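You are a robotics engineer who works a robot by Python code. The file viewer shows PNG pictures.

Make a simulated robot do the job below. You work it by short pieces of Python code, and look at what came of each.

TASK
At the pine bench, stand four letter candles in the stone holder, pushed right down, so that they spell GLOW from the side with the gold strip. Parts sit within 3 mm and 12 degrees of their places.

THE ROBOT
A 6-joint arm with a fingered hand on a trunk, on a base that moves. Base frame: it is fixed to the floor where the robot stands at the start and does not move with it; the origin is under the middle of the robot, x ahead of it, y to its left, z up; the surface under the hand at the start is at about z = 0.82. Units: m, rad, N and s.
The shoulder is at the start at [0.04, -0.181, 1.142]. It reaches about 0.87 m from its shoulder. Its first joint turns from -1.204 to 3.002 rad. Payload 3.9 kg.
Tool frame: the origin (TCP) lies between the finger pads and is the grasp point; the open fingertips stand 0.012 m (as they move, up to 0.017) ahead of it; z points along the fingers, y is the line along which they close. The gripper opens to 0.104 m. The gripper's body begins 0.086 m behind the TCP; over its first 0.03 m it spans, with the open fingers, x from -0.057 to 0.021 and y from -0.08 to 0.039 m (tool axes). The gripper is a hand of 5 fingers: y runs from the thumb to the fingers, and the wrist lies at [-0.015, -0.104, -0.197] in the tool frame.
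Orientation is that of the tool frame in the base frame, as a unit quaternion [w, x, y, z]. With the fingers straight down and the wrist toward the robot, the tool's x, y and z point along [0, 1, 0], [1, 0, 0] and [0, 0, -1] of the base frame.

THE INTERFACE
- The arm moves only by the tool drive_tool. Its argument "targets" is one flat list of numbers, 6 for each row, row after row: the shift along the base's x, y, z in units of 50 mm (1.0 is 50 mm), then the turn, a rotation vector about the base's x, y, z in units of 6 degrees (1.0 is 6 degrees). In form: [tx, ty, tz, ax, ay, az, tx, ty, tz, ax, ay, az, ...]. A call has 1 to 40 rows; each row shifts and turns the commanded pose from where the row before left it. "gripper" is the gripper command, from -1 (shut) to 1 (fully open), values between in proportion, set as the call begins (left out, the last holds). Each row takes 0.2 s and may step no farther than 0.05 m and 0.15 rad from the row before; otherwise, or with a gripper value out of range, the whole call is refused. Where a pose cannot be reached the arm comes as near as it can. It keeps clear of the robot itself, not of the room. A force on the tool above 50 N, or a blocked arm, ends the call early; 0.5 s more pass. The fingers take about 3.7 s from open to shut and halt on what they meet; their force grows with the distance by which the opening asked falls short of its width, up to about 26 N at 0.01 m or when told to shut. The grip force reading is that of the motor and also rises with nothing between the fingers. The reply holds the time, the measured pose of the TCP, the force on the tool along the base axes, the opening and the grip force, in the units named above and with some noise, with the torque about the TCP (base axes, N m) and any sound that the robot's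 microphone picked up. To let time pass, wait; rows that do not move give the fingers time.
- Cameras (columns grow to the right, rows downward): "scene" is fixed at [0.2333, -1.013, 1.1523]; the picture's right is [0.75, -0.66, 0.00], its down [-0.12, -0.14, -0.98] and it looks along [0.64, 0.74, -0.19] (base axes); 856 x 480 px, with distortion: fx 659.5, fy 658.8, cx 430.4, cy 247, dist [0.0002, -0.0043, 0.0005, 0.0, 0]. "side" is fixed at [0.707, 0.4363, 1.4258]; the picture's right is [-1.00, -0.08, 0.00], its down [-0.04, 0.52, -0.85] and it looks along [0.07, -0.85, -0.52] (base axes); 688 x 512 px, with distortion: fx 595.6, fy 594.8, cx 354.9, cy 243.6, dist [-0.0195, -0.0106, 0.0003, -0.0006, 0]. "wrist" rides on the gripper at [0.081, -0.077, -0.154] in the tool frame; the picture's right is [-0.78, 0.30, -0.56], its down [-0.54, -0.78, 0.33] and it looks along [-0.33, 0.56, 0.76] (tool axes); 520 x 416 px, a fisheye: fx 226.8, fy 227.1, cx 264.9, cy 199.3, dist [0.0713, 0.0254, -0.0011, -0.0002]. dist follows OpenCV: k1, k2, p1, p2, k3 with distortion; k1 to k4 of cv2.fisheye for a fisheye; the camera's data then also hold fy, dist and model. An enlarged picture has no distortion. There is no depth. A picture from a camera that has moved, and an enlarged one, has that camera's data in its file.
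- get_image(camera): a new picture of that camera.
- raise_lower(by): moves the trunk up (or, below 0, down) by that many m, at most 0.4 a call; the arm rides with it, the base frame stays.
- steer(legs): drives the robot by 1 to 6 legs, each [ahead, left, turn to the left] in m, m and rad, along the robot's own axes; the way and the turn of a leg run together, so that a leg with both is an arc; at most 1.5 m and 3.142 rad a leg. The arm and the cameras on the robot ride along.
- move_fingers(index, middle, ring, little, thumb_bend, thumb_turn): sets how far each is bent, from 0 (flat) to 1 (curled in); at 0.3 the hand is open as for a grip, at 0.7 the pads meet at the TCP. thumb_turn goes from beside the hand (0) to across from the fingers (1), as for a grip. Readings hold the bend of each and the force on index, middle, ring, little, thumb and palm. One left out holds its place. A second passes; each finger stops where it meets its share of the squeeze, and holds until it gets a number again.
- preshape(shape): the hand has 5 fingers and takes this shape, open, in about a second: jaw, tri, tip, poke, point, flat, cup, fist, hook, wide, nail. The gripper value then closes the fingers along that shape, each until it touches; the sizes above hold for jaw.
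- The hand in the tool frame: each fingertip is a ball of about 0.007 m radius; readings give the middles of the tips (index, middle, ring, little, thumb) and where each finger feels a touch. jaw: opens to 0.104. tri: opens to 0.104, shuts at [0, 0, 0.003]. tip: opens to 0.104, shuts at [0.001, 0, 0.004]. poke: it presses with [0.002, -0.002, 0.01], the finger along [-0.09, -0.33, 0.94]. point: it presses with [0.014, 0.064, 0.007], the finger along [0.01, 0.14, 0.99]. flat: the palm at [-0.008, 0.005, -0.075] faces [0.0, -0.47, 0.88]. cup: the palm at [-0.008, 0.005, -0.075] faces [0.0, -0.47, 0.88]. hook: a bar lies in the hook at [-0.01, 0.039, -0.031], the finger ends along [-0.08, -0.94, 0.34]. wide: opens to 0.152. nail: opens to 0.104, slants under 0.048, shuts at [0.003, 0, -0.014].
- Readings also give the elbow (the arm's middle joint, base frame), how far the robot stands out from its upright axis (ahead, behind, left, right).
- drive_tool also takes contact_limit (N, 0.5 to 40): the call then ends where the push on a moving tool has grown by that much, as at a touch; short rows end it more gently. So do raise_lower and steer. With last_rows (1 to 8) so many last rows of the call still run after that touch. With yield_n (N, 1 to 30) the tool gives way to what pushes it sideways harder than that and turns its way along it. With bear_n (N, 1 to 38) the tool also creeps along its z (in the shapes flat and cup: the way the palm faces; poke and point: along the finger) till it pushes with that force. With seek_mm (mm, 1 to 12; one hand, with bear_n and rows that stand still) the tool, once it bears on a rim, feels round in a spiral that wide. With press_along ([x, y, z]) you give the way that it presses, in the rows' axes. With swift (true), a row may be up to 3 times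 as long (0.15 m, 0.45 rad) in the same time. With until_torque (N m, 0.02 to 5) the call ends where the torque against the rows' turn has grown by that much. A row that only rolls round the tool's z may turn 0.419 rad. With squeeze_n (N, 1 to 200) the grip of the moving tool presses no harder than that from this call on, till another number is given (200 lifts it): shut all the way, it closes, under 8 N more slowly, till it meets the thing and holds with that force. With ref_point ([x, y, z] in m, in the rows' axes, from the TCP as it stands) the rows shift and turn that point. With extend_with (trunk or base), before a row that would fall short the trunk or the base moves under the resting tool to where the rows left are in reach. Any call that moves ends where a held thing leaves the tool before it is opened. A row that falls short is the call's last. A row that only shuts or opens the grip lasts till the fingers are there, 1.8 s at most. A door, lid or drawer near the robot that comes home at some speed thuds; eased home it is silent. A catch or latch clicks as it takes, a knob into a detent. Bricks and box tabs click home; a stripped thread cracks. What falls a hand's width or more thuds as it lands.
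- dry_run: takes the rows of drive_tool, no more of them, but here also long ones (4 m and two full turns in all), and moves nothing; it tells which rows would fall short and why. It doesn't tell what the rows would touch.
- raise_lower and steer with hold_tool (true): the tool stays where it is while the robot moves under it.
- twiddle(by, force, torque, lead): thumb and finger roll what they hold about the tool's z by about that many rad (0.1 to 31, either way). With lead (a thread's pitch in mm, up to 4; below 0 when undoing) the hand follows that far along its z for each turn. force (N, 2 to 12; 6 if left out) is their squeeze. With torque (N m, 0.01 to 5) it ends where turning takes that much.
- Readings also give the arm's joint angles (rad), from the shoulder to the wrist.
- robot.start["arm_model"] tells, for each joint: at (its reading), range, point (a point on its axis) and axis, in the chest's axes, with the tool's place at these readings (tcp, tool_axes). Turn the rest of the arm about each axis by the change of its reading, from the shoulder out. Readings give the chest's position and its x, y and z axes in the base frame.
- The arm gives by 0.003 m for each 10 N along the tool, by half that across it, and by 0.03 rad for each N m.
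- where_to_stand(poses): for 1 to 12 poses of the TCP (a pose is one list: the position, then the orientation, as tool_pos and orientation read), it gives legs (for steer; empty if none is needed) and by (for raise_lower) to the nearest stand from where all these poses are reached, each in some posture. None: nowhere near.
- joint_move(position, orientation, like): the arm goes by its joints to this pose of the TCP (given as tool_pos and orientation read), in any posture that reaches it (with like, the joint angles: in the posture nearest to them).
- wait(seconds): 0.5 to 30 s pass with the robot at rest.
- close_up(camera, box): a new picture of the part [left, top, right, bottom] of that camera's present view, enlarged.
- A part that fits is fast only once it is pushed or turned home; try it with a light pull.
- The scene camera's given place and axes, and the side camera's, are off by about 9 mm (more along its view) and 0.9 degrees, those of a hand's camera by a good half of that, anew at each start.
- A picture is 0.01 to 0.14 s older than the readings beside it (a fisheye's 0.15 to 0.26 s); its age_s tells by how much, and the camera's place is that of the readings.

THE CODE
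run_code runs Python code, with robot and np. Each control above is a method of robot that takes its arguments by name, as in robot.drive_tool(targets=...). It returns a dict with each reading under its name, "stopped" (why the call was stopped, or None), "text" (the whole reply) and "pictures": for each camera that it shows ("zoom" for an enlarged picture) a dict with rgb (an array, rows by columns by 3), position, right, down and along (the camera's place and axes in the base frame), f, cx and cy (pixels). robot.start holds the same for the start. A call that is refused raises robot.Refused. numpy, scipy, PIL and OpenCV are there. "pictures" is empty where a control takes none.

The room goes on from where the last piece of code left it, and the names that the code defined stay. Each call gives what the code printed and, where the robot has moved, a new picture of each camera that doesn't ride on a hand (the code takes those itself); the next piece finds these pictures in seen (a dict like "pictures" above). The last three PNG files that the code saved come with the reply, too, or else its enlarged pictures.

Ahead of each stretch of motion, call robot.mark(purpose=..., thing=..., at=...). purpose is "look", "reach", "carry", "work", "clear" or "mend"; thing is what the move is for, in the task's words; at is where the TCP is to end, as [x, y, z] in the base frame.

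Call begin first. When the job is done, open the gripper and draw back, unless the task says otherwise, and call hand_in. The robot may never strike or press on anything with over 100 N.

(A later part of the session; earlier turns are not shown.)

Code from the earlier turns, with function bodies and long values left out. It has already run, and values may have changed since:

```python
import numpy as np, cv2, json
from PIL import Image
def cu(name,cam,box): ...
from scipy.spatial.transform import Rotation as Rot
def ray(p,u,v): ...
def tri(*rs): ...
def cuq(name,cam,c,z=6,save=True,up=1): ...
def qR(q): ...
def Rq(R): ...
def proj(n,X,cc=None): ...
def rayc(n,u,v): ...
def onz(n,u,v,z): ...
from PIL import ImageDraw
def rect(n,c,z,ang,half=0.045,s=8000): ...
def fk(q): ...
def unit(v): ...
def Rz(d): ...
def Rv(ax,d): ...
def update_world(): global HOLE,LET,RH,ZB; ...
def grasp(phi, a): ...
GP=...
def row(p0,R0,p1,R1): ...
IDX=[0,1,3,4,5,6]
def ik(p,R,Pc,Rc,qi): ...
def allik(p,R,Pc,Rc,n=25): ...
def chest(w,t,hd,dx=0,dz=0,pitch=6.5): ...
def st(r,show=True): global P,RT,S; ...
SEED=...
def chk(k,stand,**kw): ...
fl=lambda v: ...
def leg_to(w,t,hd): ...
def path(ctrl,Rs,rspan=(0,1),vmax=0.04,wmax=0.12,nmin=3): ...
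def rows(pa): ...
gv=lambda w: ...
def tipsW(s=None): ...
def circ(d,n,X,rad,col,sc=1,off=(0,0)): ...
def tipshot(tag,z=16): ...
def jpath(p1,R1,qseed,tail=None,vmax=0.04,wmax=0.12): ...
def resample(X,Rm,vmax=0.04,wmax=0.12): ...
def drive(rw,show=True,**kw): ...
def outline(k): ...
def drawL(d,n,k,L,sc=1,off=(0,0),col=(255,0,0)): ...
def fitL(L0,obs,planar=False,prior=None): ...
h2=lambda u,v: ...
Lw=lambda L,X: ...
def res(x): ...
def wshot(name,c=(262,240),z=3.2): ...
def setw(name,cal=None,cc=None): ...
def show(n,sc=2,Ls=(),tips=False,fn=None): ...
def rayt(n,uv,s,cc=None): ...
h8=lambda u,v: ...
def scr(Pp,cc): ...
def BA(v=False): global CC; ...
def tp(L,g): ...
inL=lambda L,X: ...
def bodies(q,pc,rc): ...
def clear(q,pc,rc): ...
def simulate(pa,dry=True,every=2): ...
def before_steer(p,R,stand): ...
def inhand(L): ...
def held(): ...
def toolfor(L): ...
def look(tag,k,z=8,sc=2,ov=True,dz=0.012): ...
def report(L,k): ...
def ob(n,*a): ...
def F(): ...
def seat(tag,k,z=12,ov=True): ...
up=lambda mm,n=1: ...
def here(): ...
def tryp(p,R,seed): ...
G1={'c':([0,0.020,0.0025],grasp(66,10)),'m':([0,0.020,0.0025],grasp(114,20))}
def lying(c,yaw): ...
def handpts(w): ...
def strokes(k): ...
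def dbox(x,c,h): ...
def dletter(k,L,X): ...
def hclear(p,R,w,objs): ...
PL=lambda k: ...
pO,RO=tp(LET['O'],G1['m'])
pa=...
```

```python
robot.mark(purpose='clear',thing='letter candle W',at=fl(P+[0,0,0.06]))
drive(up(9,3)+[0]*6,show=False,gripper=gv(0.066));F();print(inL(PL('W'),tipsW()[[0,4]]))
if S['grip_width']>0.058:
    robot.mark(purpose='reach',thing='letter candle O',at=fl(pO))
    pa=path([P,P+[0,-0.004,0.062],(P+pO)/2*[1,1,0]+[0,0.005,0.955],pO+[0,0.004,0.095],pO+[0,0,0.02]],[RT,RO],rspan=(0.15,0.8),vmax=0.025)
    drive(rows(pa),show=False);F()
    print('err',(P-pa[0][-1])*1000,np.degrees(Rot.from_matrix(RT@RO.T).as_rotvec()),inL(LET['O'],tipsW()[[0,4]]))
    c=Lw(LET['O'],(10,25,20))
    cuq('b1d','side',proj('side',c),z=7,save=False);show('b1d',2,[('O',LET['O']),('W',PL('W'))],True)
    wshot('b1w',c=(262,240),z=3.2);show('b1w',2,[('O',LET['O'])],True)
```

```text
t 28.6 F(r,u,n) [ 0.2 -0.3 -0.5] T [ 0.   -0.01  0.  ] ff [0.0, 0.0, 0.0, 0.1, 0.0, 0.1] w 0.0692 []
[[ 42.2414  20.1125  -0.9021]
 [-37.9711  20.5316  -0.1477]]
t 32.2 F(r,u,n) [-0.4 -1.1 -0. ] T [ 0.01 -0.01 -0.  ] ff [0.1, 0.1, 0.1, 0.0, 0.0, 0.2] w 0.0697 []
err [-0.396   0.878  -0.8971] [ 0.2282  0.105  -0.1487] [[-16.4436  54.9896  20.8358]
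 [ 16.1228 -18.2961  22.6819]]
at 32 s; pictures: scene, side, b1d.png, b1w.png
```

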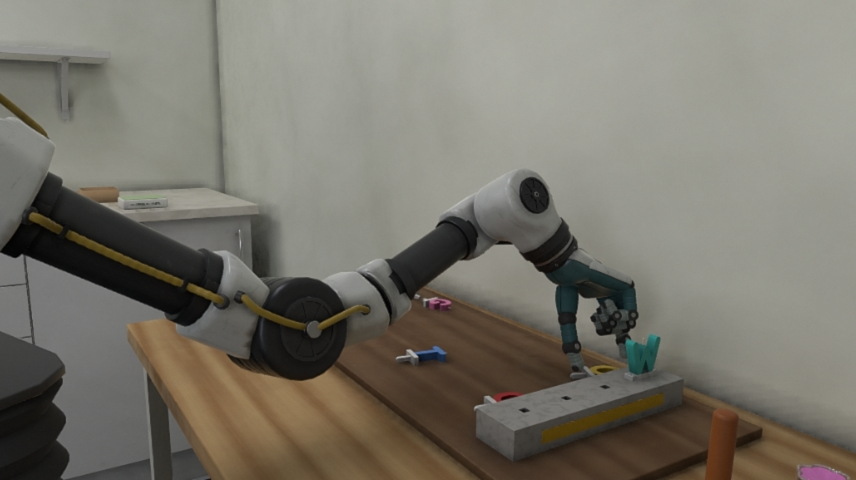

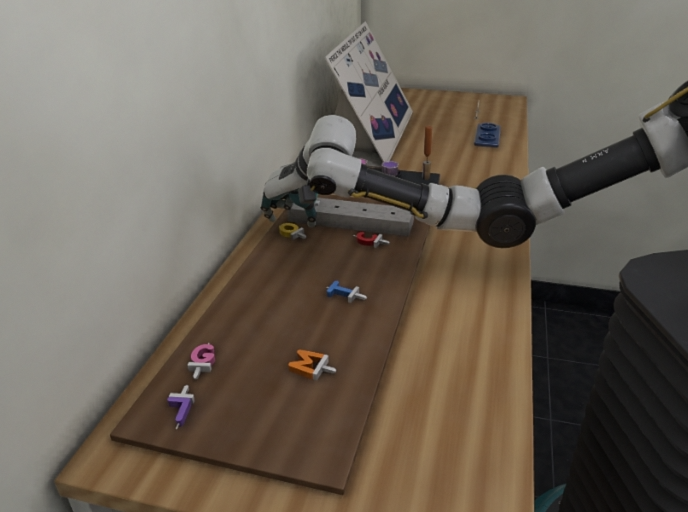

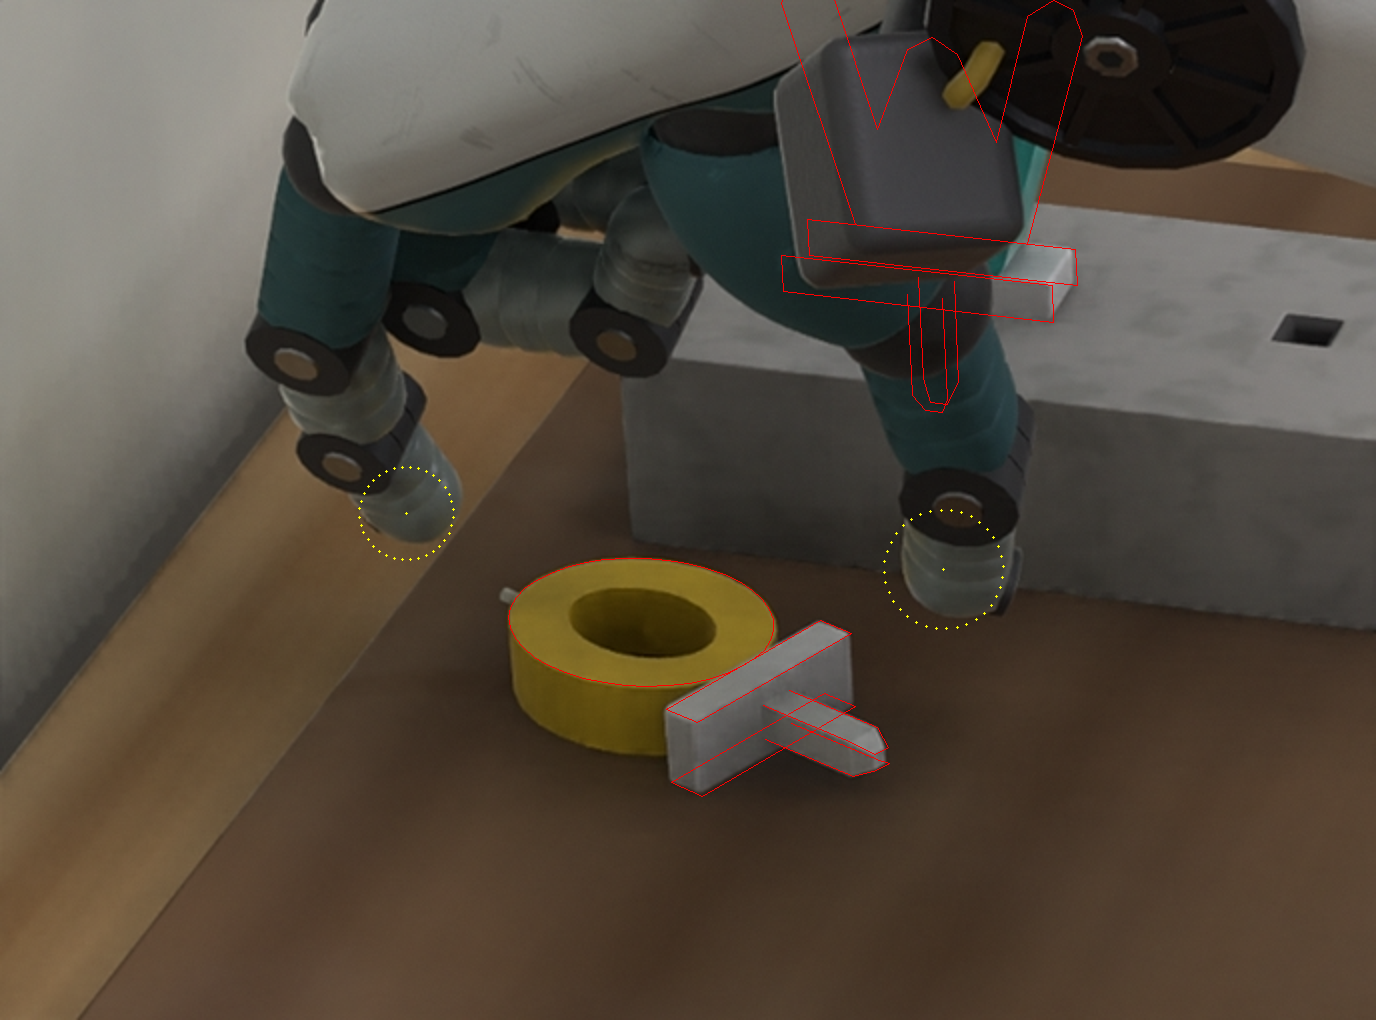

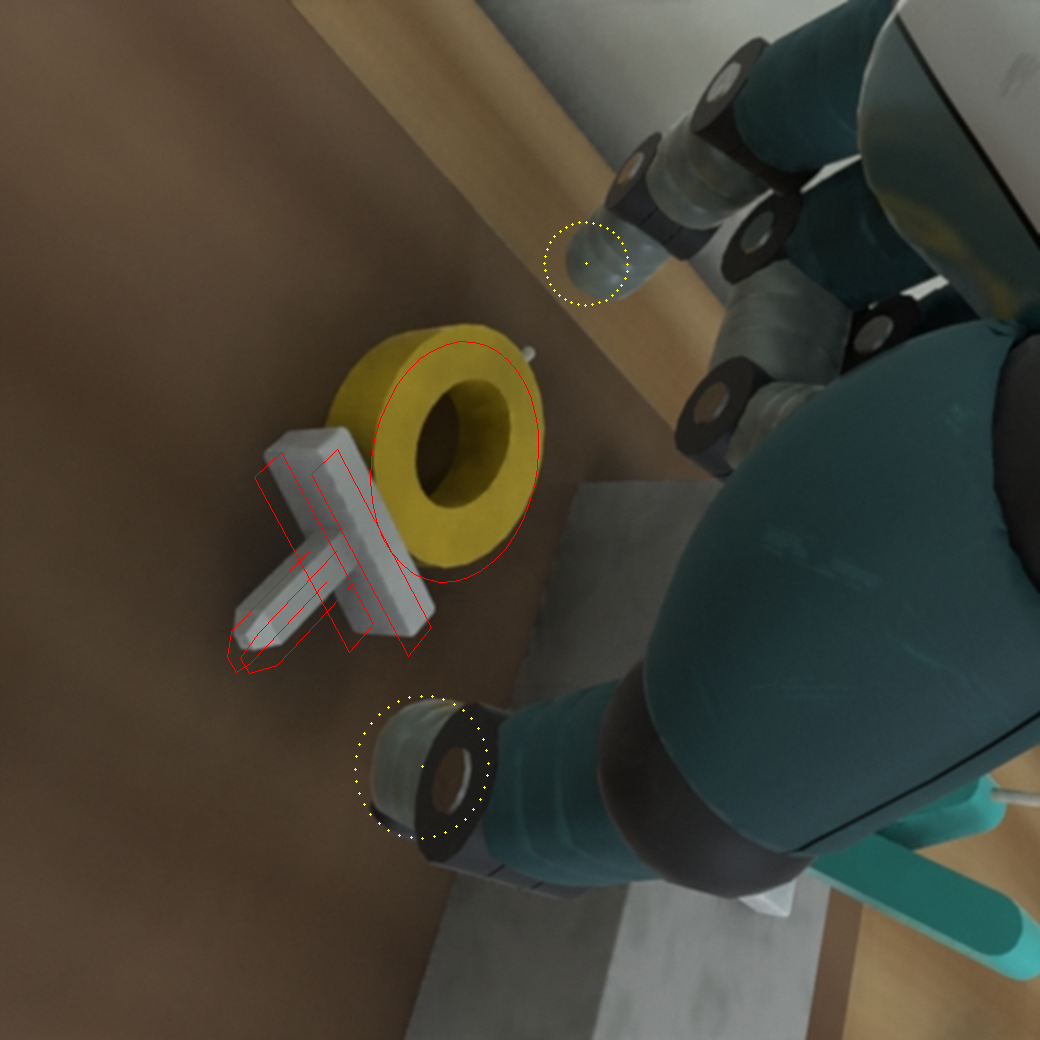

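```python
tgt=pO+RO[:,1]*0.002
pa=path([P,tgt+[0,0,0.008],tgt],[RT,RO],vmax=0.008)
drive(rows(pa),show=False,contact_limit=3,gripper=gv(0.058));F();print(inL(LET['O'],tipsW()[[0,4]]))
drive([0]*6,gripper=-1,show=False);F();print(inL(LET['O'],tipsW()[[0,4]]),S['text'].split('touch:')[-1].split('\n')[0])
cuq('b2d','side',proj('side',Lw(LET['O'],(0,20,10))),z=10,save=False);show('b2d',2,[('O',LET['O'])],True)
wshot('b2w',c=(262,240),z=4);show('b2w',2)
```

```text
t 33.6 F(r,u,n) [-0.2 -0.9  1.5] T [ 0.02  0.03 -0.01] ff [0.0, 0.0, 0.0, 0.0, 0.0, 0.1] w 0.0559 []
[[-12.9938  54.412    4.4534]
 [ 15.1022 -12.1116   5.7145]]
t 35.0 F(r,u,n) [ 0.2  0.2 -0.2] T [-0.02  0.03 -0.04] ff [14.3, 0.0, 0.1, 0.1, 14.3, 0.0] w 0.0406 []
[[-10.0877  45.8195   3.8717]
 [ 12.1697  -4.4772   5.5029]]  [[-0.0004, 0.0229, 0.0044], -, -, -, [-0.0015, -0.0236, 0.0029]]
at 35 s; pictures: scene, side, b2d.png, b2w.png
```

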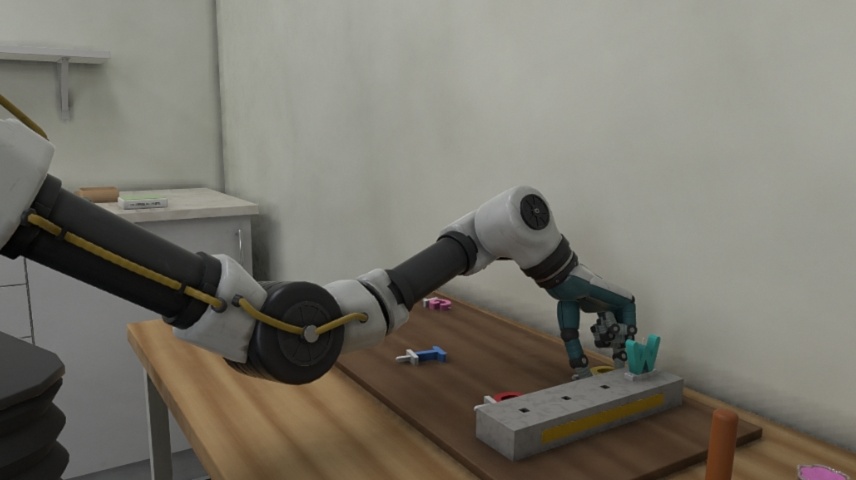

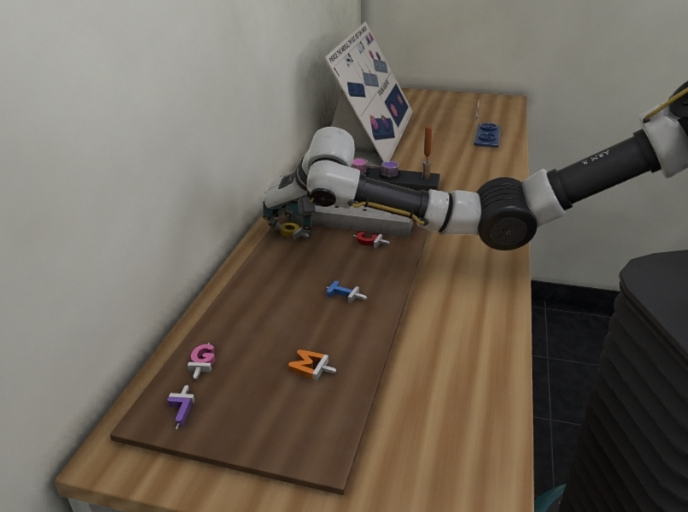

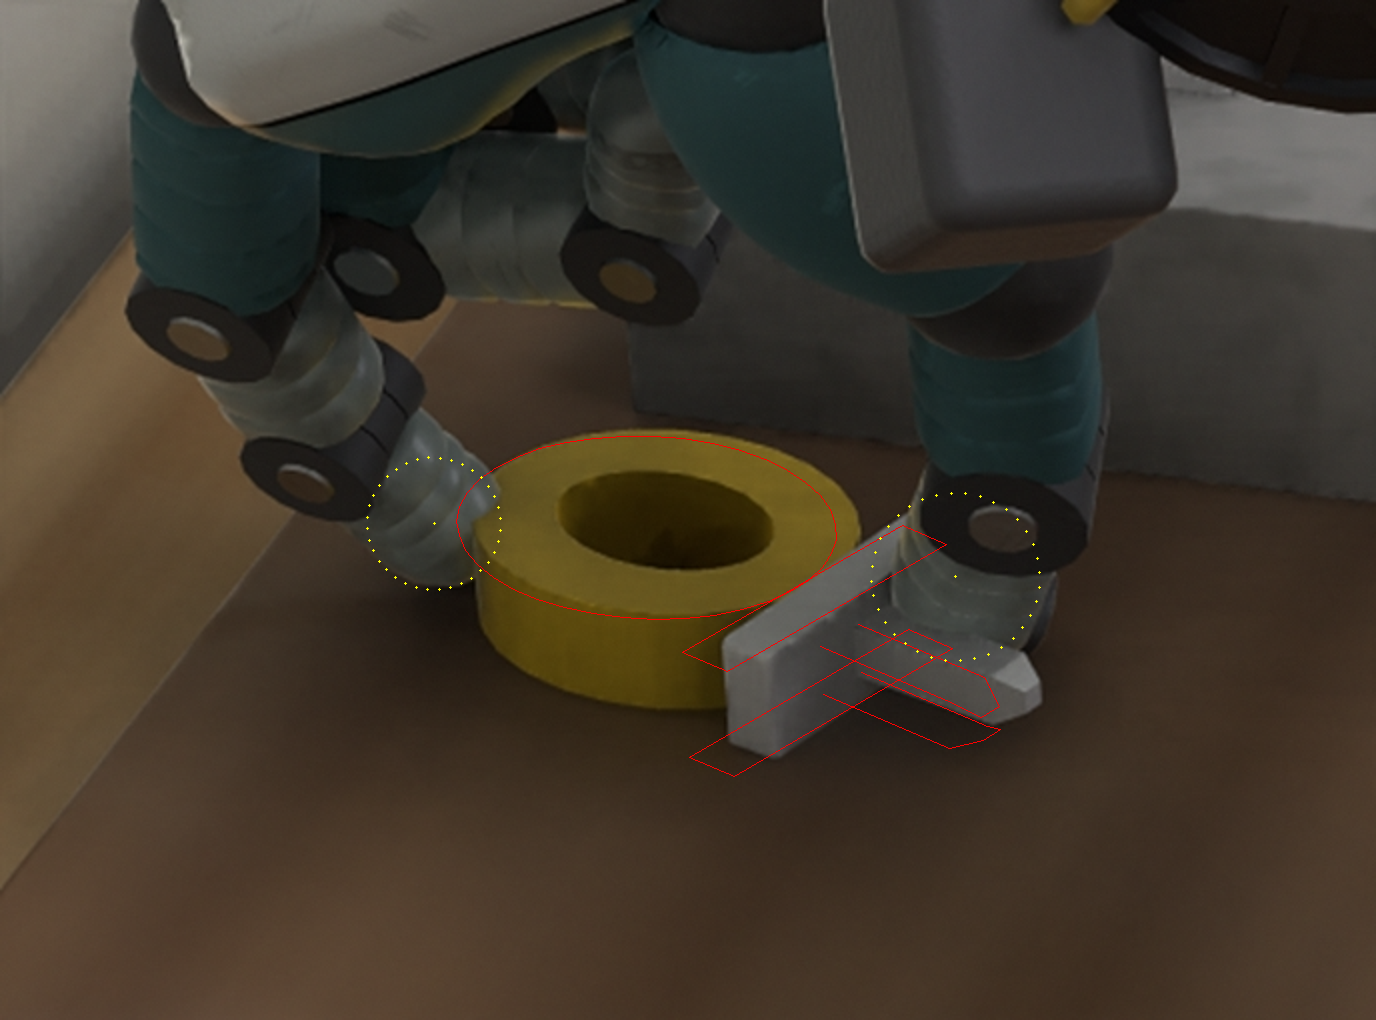

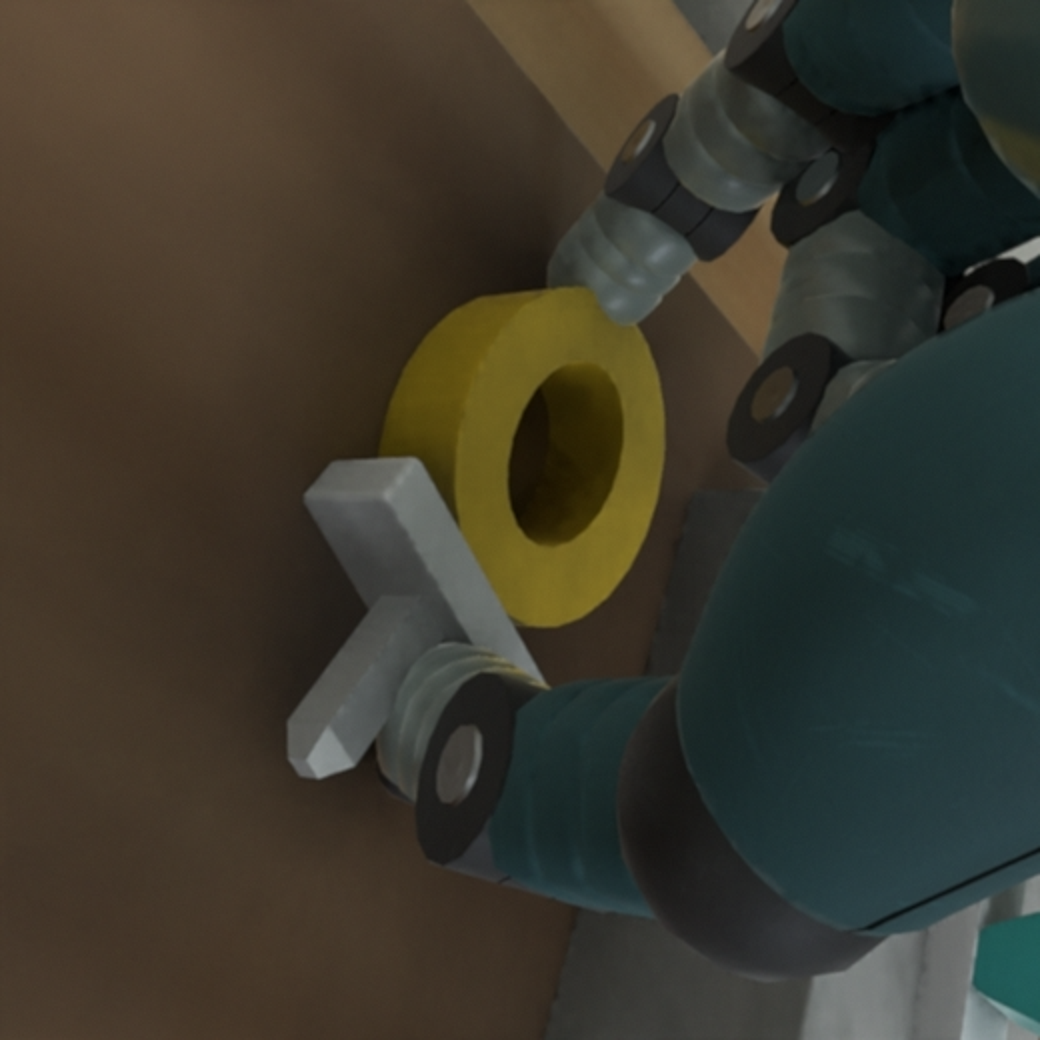

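```python
LO=fitL(LET['O'],ob('b2d',((-15.8,0,6),(772,655)),((-15.8,6,6),(722,641)),((-15.8,0,-6),(778,759)),((-15.8,6,-6),(729,742)),((0,-20,0),(1034,698)),((0,26,6),(666,520))),planar=True)
IH=inhand(LO);print(np.degrees(np.arctan2(LO[1][1,0],LO[1][0,0])))
LO2=lying((0.895,-0.50),-20)
p1,R1=toolfor(LO2)
pa=path([P,P+[0,0.003,0.014],p1+[0,0,0.016],p1+[0,0,0.001]],[RT,R1],rspan=(0.08,0.92),vmax=0.02,wmax=0.135)
simulate(pa)
print([hclear(p,R,0.042,{'W':PL('W')})['holder'] for p,R in zip(*pa)])
GP['O']=([0,0.026,0.0025],grasp(0,45))
print(tryp(*tp(LO2,GP['O']),SEED['Lp']))
for w in (0.031,0.04,0.046):
  for phi in (0,-10,-20):
    g=([0,0.026,0.0015],grasp(phi,45));print(w,phi,hclear(*tp(PL('O'),g),w,{'W':PL('W'),'O':PL('O')}))
```

```text
fit [-0.0026 -0.0039  0.0821] res mm [-0.11  0.11  0.08 -0.19 -0.04  0.24  0.08  0.22  0.07 -0.05 -0.07 -0.33]
-118.72512636943044
0 True [ 0.924 -0.564  0.845] [ 0.96  0.29  0.99 -0.25 -1.27  0.13] {'awl': (0.299, 'elbow'), 'wall': (0.037, 'palm'), 'bench': (0.048, 'elbow')}
2 True [ 0.921 -0.557  0.855] [ 0.93  0.3   1.08 -0.18 -1.3   0.03] {'awl': (0.296, 'elbow'), 'wall': (0.041, 'palm'), 'bench': (0.041, 'elbow')}
4 True [ 0.916 -0.548  0.858] [ 0.86  0.35  1.23  0.03 -1.31 -0.21] {'awl': (0.283, 'elbow'), 'wall': (0.046, 'palm'), 'bench': (0.028, 'elbow')}
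6 True [ 0.912 -0.54   0.86 ] [ 0.82  0.41  1.32  0.26 -1.32 -0.44] {'awl': (0.267, 'elbow'), 'wall': (0.051, 'palm'), 'bench': (0.023, 'elbow')}
8 True [ 0.907 -0.533  0.86 ] [ 0.81  0.47  1.35  0.5  -1.34 -0.67] {'awl': (0.251, 'elbow'), 'wall': (0.058, 'palm'), 'bench': (0.026, 'elbow')}
10 True [ 0.903 -0.526  0.86 ] [ 0.82  0.52  1.32  0.72 -1.39 -0.92] {'awl': (0.237, 'elbow'), 'wall': (0.066, 'palm'), 'bench': (0.035, 'elbow')}
12 True [ 0.899 -0.518  0.859] [ 0.88  0.55  1.24  0.9  -1.47 -1.19] {'awl': (0.229, 'elbow'), 'wall': (0.076, 'palm'), 'bench': (0.05, 'elbow')}
14 True [ 0.894 -0.509  0.856] [ 0.96  0.55  1.1   1.   -1.58 -1.46] {'awl': (0.228, 'elbow'), 'wall': (0.088, 'palm'), 'bench': (0.069, 'elbow')}
16 True [ 0.89  -0.503  0.846] [ 0.98  0.54  1.03  1.02 -1.61 -1.57] {'awl': (0.228, 'cam'), 'wall': (0.094, 'palm'), 'bench': (0.068, 'palm')}
every row is in reach
[(29.3, 'ring'), (35.0, 'ring'), (38.4, 'thumb'), (39.2, 'thumb'), (39.6, 'thumb'), (39.8, 'thumb'), (39.7, 'thumb'), (39.5, 'thumb'), (39.3, 'thumb'), (39.4, 'thumb'), (39.6, 'thumb'), (40.3, 'thumb'), (41.6, 'thumb'), (43.7, 'thumb'), (46.6, 'thumb'), (48.8, 'thumb'), (48.8, 'thumb')]
([1.04, 0.03, 0.66, -0.93, -1.37, 0.39], {'wall': (0.068, 'palm'), 'bench': (0.041, 'cam')})
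0.031 0 {'holder': (17.4, 'thumb'), 'board': (48.3, 'little'), 'W': (-1.2, 'index'), 'O': (-2.6, 'index')}
0.031 -10 {'holder': (14.9, 'index'), 'board': (44.9, 'little'), 'W': (-1.4, 'index'), 'O': (-2.7, 'index')}
0.031 -20 {'holder': (11.1, 'index'), 'board': (41.5, 'little'), 'W': (-1.2, 'index'), 'O': (-2.9, 'index')}
0.04 0 {'holder': (17.4, 'thumb'), 'board': (48.3, 'little'), 'W': (-3.7, 'index'), 'O': (1.9, 'index')}
0.04 -10 {'holder': (14.1, 'index'), 'board': (44.9, 'little'), 'W': (-3.7, 'index'), 'O': (1.8, 'index')}
0.04 -20 {'holder': (9.6, 'index'), 'board': (41.3, 'index'), 'W': (-3.0, 'index'), 'O': (1.6, 'index')}
0.046 0 {'holder': (17.4, 'thumb'), 'board': (48.3, 'little'), 'W': (-5.0, 'index'), 'O': (4.9, 'index')}
0.046 -10 {'holder': (13.6, 'index'), 'board': (44.9, 'little'), 'W': (-4.9, 'index'), 'O': (4.8, 'index')}
0.046 -20 {'holder': (8.6, 'index'), 'board': (40.3, 'index'), 'W': (-4.2, 'index'), 'O': (4.6, 'index')}
at 35 s; pictures: scene, side
```

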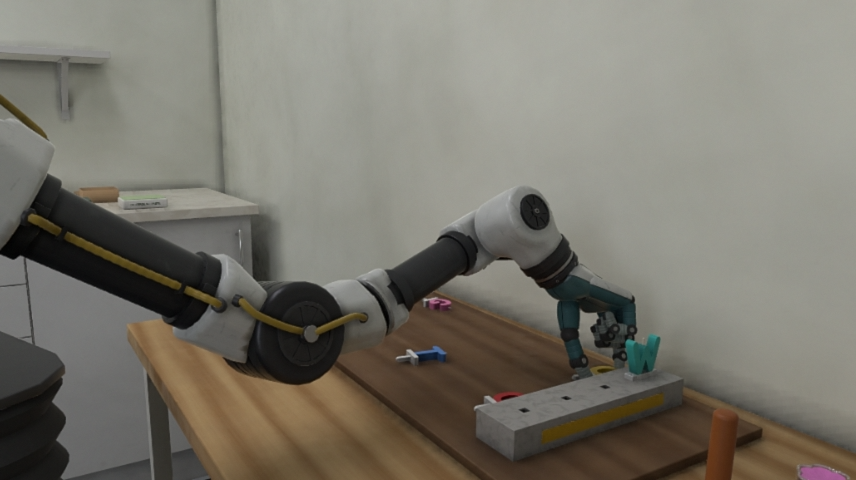

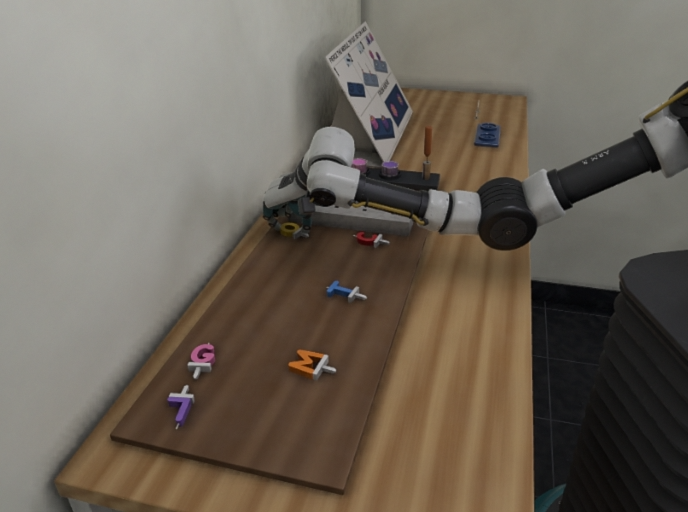

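```python
def cyl(nm,c,rad,hw):
    return [(nm,np.array(c)+[s*(hw-0.002),(rad-0.002)*np.cos(t),(rad-0.002)*np.sin(t)],0.002) for s in(-1,0,1) for t in np.linspace(0,2*np.pi,12,endpoint=False)]
_hp=handpts
def handpts(w):
    h=w/2;k=(w-0.03)/0.074
    out=[o for o in _hp(w) if o[0] not in('index','thumb')]
    ix=[([0.001,h+0.0073,0.004],0.007),([0.002,h+0.0143-0.012*k,-0.010],0.007),([0.005,0.036+0.006*k,-0.034],0.008),([0.012,0.026,-0.076],0.011)]
    th=[([0,-h-0.0075,0.003],0.0085),([0,-h-0.0185+0.013*k,-0.017],0.009),([0,-0.041-0.008*k,-0.05],0.014),([0,-0.038,-0.095],0.018)]
    for nm,ch in(('index',ix),('thumb',th)):
        for (a,ra),(b,rb) in zip(ch[:-1],ch[1:]):
            for f in np.linspace(0,1,4): out.append((nm,np.array(a)*(1-f)+np.array(b)*f,ra*(1-f)+rb*f))
    out+=cyl('iDIP',ix[1][0],0.0066,0.0085)+cyl('iPIP',ix[2][0],0.0075,0.0095)+cyl('tDIP',th[1][0],0.009,0.0105)
    out+=[('inail',np.array(ix[0][0])+[0,0.004,0.004],0.004),('tnail',np.array(th[0][0])+[0,-0.004,0.005],0.0045)]
    return out
for a in (45,50):
  for phi in (0,12,18,24):
    g=([0,0.026,0.002],grasp(phi,a));p,R=tp(PL('O'),g)
    print(a,phi,[min((hclear(p+[0,0,dz],R,w,{'W':PL('W')})['W'] for dz in(0,0.005,0.01,0.015))) for w in(0.032,0.040)],hclear(p,R,0.04,{})['holder'])
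    pc,rc=here();q,ok=ik(p,R,pc,rc,SEED['Oi']);print('     ',ok,q.round(2),clear(q,pc,rc))
```

```text
45 0 [(-1.0, 'iDIP'), (-2.6, 'iDIP')] (17.7, 'thumb')
      True [ 0.4   1.11  0.    1.36  1.63 -0.94  0.34] {'awl': (0.055, 'wr'), 'wall': (0.11, 'palm'), 'bench': (0.067, 'palm')}
45 12 [(2.6, 'index'), (0.2, 'index')] (11.6, 'tnail')
      True [ 0.19  1.22  0.    1.44  1.86 -0.61  0.14] {'awl': (0.035, 'wr'), 'wall': (0.116, 'palm'), 'bench': (0.071, 'palm')}
45 18 [(4.5, 'index'), (1.0, 'inail')] (8.5, 'tnail')
      True [ 0.12  1.26  0.    1.46  2.04 -0.48 -0.05] {'awl': (0.028, 'wr'), 'wall': (0.12, 'palm'), 'bench': (0.072, 'palm')}
45 24 [(5.7, 'inail'), (1.9, 'inail')] (5.5, 'tnail')
      True [ 0.08  1.28  0.    1.44  2.3  -0.4  -0.34] {'awl': (0.023, 'wr'), 'wall': (0.123, 'palm'), 'bench': (0.067, 'flange')}
50 0 [(-1.0, 'iDIP'), (-3.5, 'iDIP')] (17.8, 'thumb')
      True [ 0.4   1.1   0.    1.41  1.5  -0.97  0.4 ] {'awl': (0.071, 'wr'), 'wall': (0.11, 'palm'), 'bench': (0.075, 'palm')}
50 12 [(2.4, 'index'), (0.1, 'index')] (11.4, 'tnail')
      True [ 0.16  1.23  0.    1.52  1.67 -0.58  0.29] {'awl': (0.051, 'wr'), 'wall': (0.118, 'palm'), 'bench': (0.078, 'palm')}
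50 18 [(4.5, 'index'), (0.9, 'inail')] (8.3, 'tnail')
      True [ 0.06  1.28  0.    1.55  1.8  -0.41  0.16] {'awl': (0.043, 'wr'), 'wall': (0.122, 'palm'), 'bench': (0.079, 'palm')}
50 24 [(5.6, 'inail'), (1.8, 'inail')] (5.3, 'tnail')
      True [ 0.    1.33  0.    1.55  2.06 -0.28 -0.1 ] {'awl': (0.038, 'wr'), 'wall': (0.126, 'palm'), 'bench': (0.075, 'flange')}
at 35 s; pictures: none, as the robot has not moved
```

```python
GP['O']=([0,0.026,0.0025],grasp(19,50))
LO2=lying((0.897,-0.50),-38)
print(tryp(*tp(LO2,GP['O']),SEED['Lp']))
p1,R1=toolfor(LO2)
pa=path([P,P+[0,0.003,0.014],p1+[0,0,0.016],p1+[0,0,0.002]],[RT,R1],rspan=(0.08,0.92),vmax=0.02,wmax=0.135)
robot.mark(purpose='carry',thing='letter candle O',at=fl(p1))
drive(rows(pa),show=False);F()
print('err',(P-p1)*1000)
L=held()
cuq('b3d','side',proj('side',Lw(L,(0,20,10))),z=10,save=False);show('b3d',2,[('O',L)],True)
cuq('b3c','scene',proj('scene',Lw(L,(0,20,10))),z=7,save=False);show('b3c',2,[('O',L)],True)
```

```text
([1.06, 0.02, 0.56, -1.02, -1.35, 0.41], {'wall': (0.066, 'palm'), 'bench': (0.025, 'cam')})
t 38.2 F(r,u,n) [ 0.7  0.2 -0. ] T [ 0.03 -0.01  0.02] ff [14.7, 0.0, 0.0, 0.1, 14.5, 0.0] w 0.0405 []
err [ 0.1203 -1.4359  1.8   ]
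at 38 s; pictures: scene, side, b3d.png, b3c.png
```

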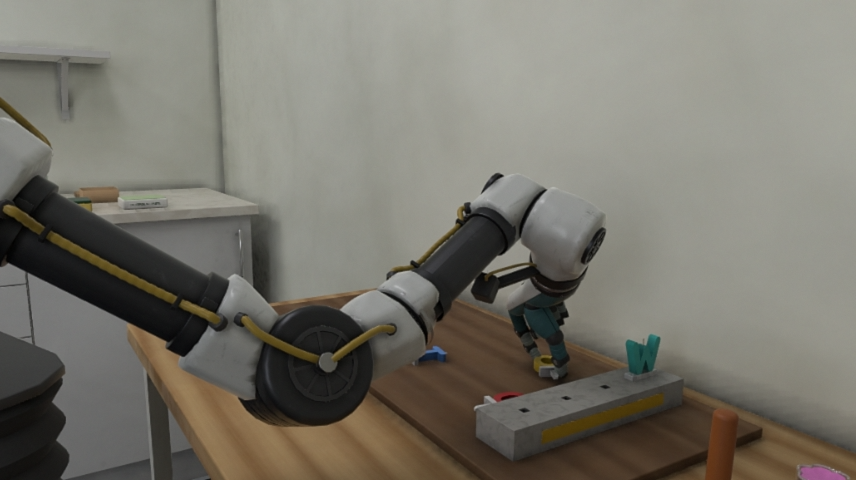

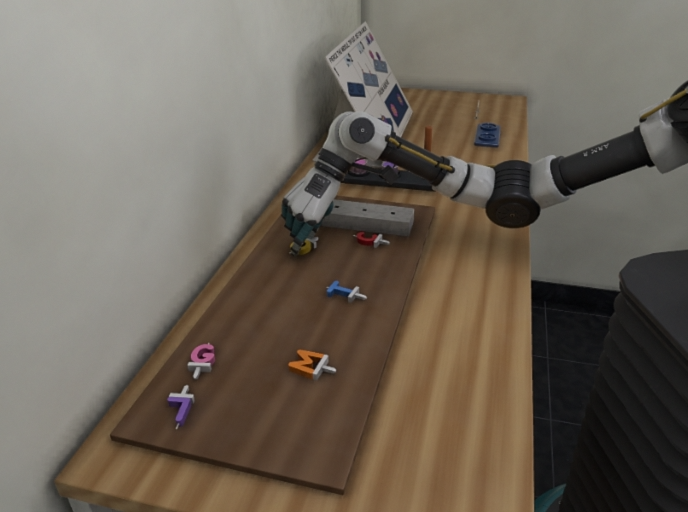

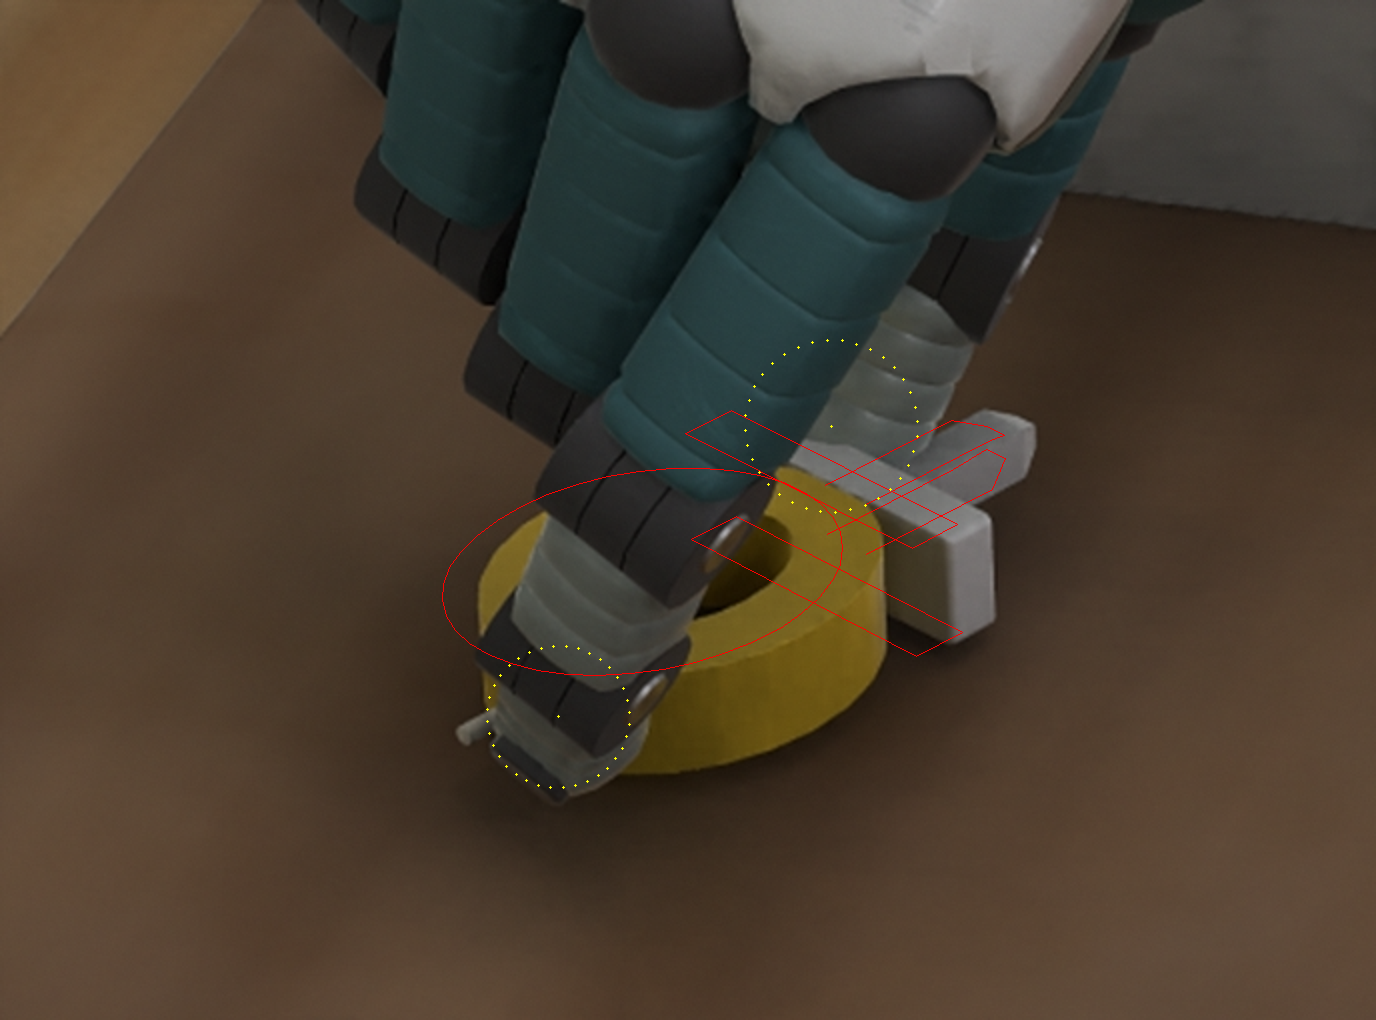

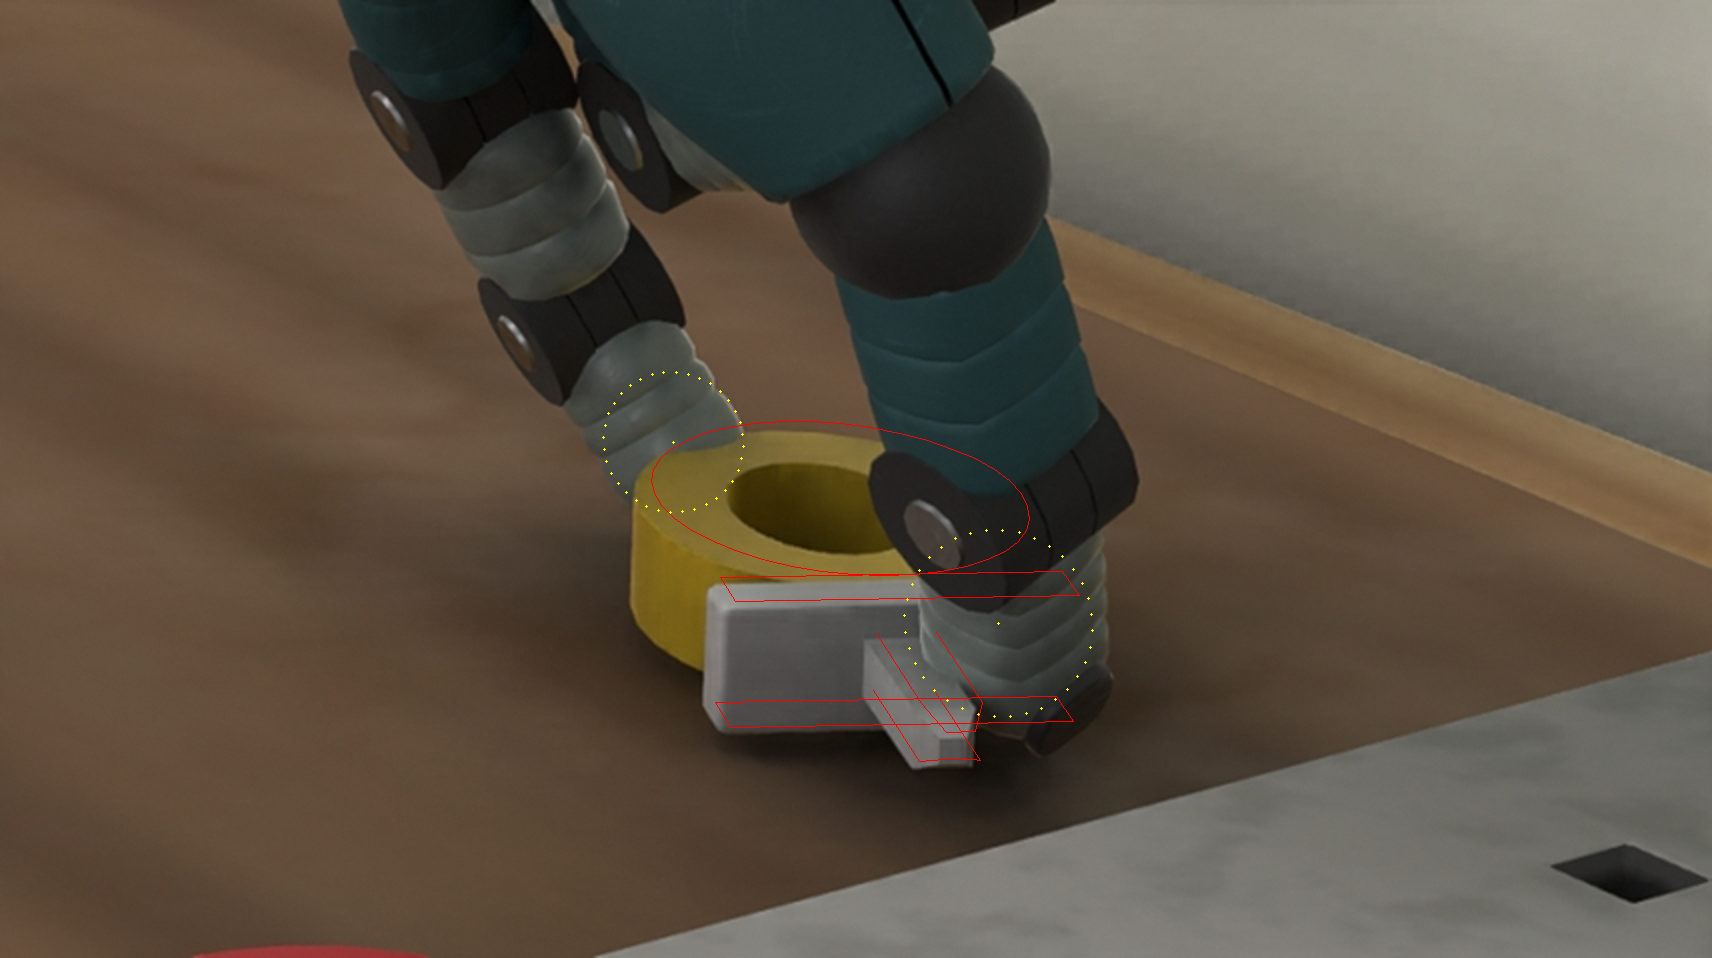

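```python
L=fitL(held(),ob('b3d',((-15.8,0,6),(993,514)),((-15.8,6,6),(951,537)),((-15.8,0,-6),(996,622)),((-15.8,6,-6),(953,645)),((0,54,0),(463,736)))+ob('b3c',((-15.8,0,6),(720,607)),((-15.8,6,6),(706,585)),((-15.8,0,-6),(717,733)),((0,-20,0),(954,751))))
print((L[0][2]-ZB-0.006)*1000,L[1][2])
dz=(L[0][2]-ZB-0.006)*1000
drive(up(-dz-0.3,1),show=False);F()
robot.mark(purpose='clear',thing='letter candle O',at=fl(P))
drive([0]*6,gripper=gv(0.053),show=False);F()
yaw=np.degrees(np.arctan2(L[1][1,0],L[1][0,0]));LO=(np.r_[L[0][:2],ZB+0.006],Rz(yaw));print(LO[0],yaw)
pO,RO=tp(LO,GP['O'])
Rm=tp(LO,([0,0.026,0.0025],grasp(60,25)))[1]
pa=path([P,P+[0,0,0.03],pO+[0,0,0.034],pO+[0,0,0.014]],[RT,Rm,RO],rspan=(0.25,0.95),vmax=0.02,wmax=0.135)
simulate(pa)
print([hclear(p,R,0.054,{'O':LO})['O'] for p,R in zip(*pa)])
```

```text
fit [-0.0031 -0.001   0.0006 -0.0035  0.0006  0.0182] res mm [ 0.01  0.04 -0.26  0.18  0.13 -0.04 -0.01  0.12  0.28 -0.11  0.25  0.04  0.06 -0.16  0.09  0.04 -0.24 -0.1 ]
2.3622355911645574 [0.0028 0.0003 1.    ]
t 38.9 F(r,u,n) [-1.1  0.4 -0.2] T [-0.01  0.03  0.  ] ff [14.8, 0.0, 0.0, 0.1, 14.9, 0.0] w 0.0405 []
t 40.3 F(r,u,n) [-0.1  0.2 -0.1] T [-0.04  0.01  0.01] ff [0.0, 0.0, 0.1, 0.1, 0.1, 0.0] w 0.0532 []
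[ 0.8781 -0.5229  0.8372] -36.88841030126829
0 True [ 0.892 -0.503  0.845] [ 0.83  0.53  1.28  0.91 -1.46 -1.2 ] {'awl': (0.234, 'elbow'), 'wall': (0.087, 'palm'), 'bench': (0.039, 'elbow')}
2 True [ 0.892 -0.503  0.859] [ 0.83  0.53  1.33  0.87 -1.47 -1.12] {'awl': (0.234, 'elbow'), 'wall': (0.086, 'palm'), 'bench': (0.038, 'elbow')}
4 True [ 0.892 -0.503  0.866] [ 0.77  0.48  1.45  0.65 -1.41 -0.86] {'awl': (0.249, 'elbow'), 'wall': (0.084, 'palm'), 'bench': (0.02, 'elbow')}
6 True [ 0.892 -0.502  0.87 ] [ 0.76  0.4   1.49  0.38 -1.4  -0.63] {'awl': (0.272, 'elbow'), 'wall': (0.082, 'palm'), 'bench': (0.008, 'elbow')}
8 True [ 0.893 -0.502  0.875] [ 0.77  0.3   1.47  0.09 -1.4  -0.42] {'awl': (0.298, 'elbow'), 'wall': (0.081, 'palm'), 'bench': (0.004, 'elbow')}
10 True [ 0.894 -0.5    0.873] [ 0.81  0.18  1.36 -0.27 -1.38 -0.28] {'awl': (0.334, 'elbow'), 'wall': (0.08, 'palm'), 'bench': (0.008, 'elbow')}
12 True [ 0.894 -0.5    0.868] [ 0.87  0.09  1.16 -0.6  -1.35 -0.09] {'awl': (0.362, 'elbow'), 'wall': (0.078, 'palm'), 'bench': (0.02, 'elbow')}
14 True [ 0.894 -0.5    0.863] [ 0.96  0.04  0.87 -0.89 -1.36  0.17] {'awl': (0.377, 'elbow'), 'wall': (0.075, 'palm'), 'bench': (0.044, 'elbow')}
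16 True [ 0.894 -0.5    0.856] [ 1.03  0.02  0.67 -1.   -1.37  0.33] {'awl': (0.382, 'elbow'), 'wall': (0.07, 'palm'), 'bench': (0.039, 'cam')}
every row is in reach
[(-0.2, 'thumb'), (1.2, 'thumb'), (7.4, 'thumb'), (10.9, 'thumb'), (13.6, 'thumb'), (15.8, 'thumb'), (17.6, 'thumb'), (19.2, 'thumb'), (20.7, 'thumb'), (21.4, 'thumb'), (20.4, 'thumb'), (19.4, 'thumb'), (18.3, 'thumb'), (17.1, 'index'), (15.4, 'index'), (14.0, 'index'), (12.1, 'index')]
at 40 s; pictures: scene, side
```

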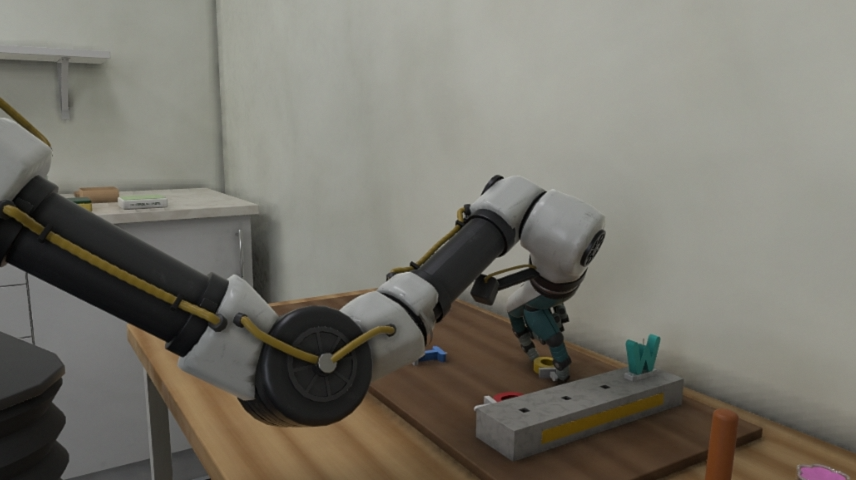

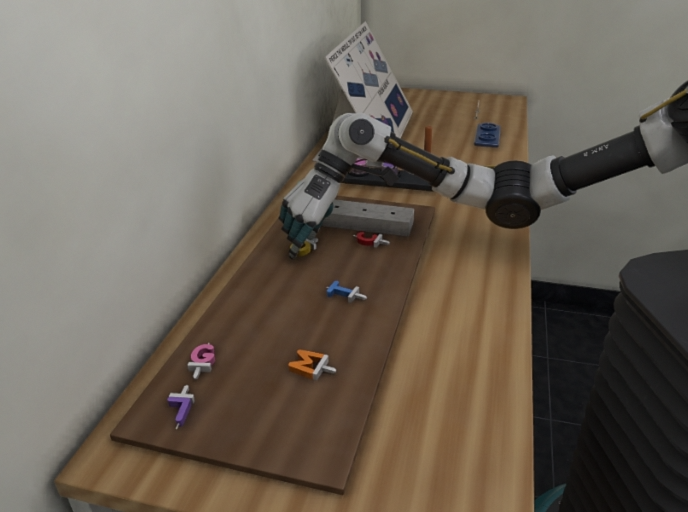

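```python
pc,rc=here();q,_=ik(P,RT,pc,rc,S['joint angles'])
M=Image.new('RGB',(856+688,512))
for cam,off in(('scene',(0,0)),('side',(856,0))):
    M.paste(Image.fromarray(seen[cam]['rgb']),off)
d=ImageDraw.Draw(M)
for cam,off in(('scene',(0,0)),('side',(856,0))):
    for i,(n,c,r) in enumerate(bodies(q,pc,rc)):
        if n in('elbow','wr','cam','flange') and i%7 in(0,6): circ(d,cam,c,r,(255,0,0),1,off)
M.save('bod.png')
Rm=tp(LO,([0,0.026,0.0025],grasp(55,14)))[1]
pa=path([P,P+[0,0,0.045],pO+[0.015,0,0.06],pO+[0,0,0.014]],[RT,Rm,RO],rspan=(0.17,0.95),vmax=0.02,wmax=0.14)
simulate(pa)
```

```text
0 True [ 0.892 -0.503  0.845] [ 0.83  0.53  1.28  0.91 -1.46 -1.2 ] {'awl': (0.234, 'elbow'), 'wall': (0.087, 'palm'), 'bench': (0.039, 'elbow')}
2 True [ 0.892 -0.503  0.863] [ 0.85  0.54  1.31  0.89 -1.49 -1.15] {'awl': (0.232, 'elbow'), 'wall': (0.085, 'palm'), 'bench': (0.043, 'elbow')}
4 True [ 0.893 -0.503  0.877] [ 0.82  0.5   1.4   0.72 -1.46 -0.86] {'awl': (0.241, 'elbow'), 'wall': (0.078, 'palm'), 'bench': (0.033, 'elbow')}
6 True [ 0.895 -0.502  0.887] [ 0.83  0.45  1.44  0.52 -1.46 -0.6 ] {'awl': (0.256, 'elbow'), 'wall': (0.072, 'palm'), 'bench': (0.028, 'elbow')}
8 True [ 0.899 -0.502  0.895] [ 0.86  0.38  1.41  0.3  -1.48 -0.37] {'awl': (0.274, 'elbow'), 'wall': (0.066, 'palm'), 'bench': (0.03, 'elbow')}
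10 True [ 0.904 -0.5    0.893] [ 0.9   0.27  1.33 -0.01 -1.47 -0.23] {'awl': (0.305, 'elbow'), 'wall': (0.063, 'palm'), 'bench': (0.033, 'elbow')}
12 True [ 0.902 -0.5    0.884] [ 0.92  0.15  1.2  -0.39 -1.42 -0.12] {'awl': (0.342, 'elbow'), 'wall': (0.067, 'palm'), 'bench': (0.034, 'elbow')}
14 True [ 0.9   -0.5    0.874] [ 0.96  0.07  0.98 -0.73 -1.38  0.07] {'awl': (0.368, 'elbow'), 'wall': (0.07, 'palm'), 'bench': (0.044, 'elbow')}
16 True [ 0.896 -0.5    0.862] [ 1.04  0.03  0.69 -0.99 -1.38  0.31] {'awl': (0.381, 'elbow'), 'wall': (0.069, 'palm'), 'bench': (0.046, 'cam')}
17 True [ 0.894 -0.5    0.856] [ 1.03  0.02  0.67 -1.   -1.37  0.33] {'awl': (0.382, 'elbow'), 'wall': (0.07, 'palm'), 'bench': (0.039, 'cam')}
every row is in reach
at 40 s; pictures: scene, side, bod.png
```

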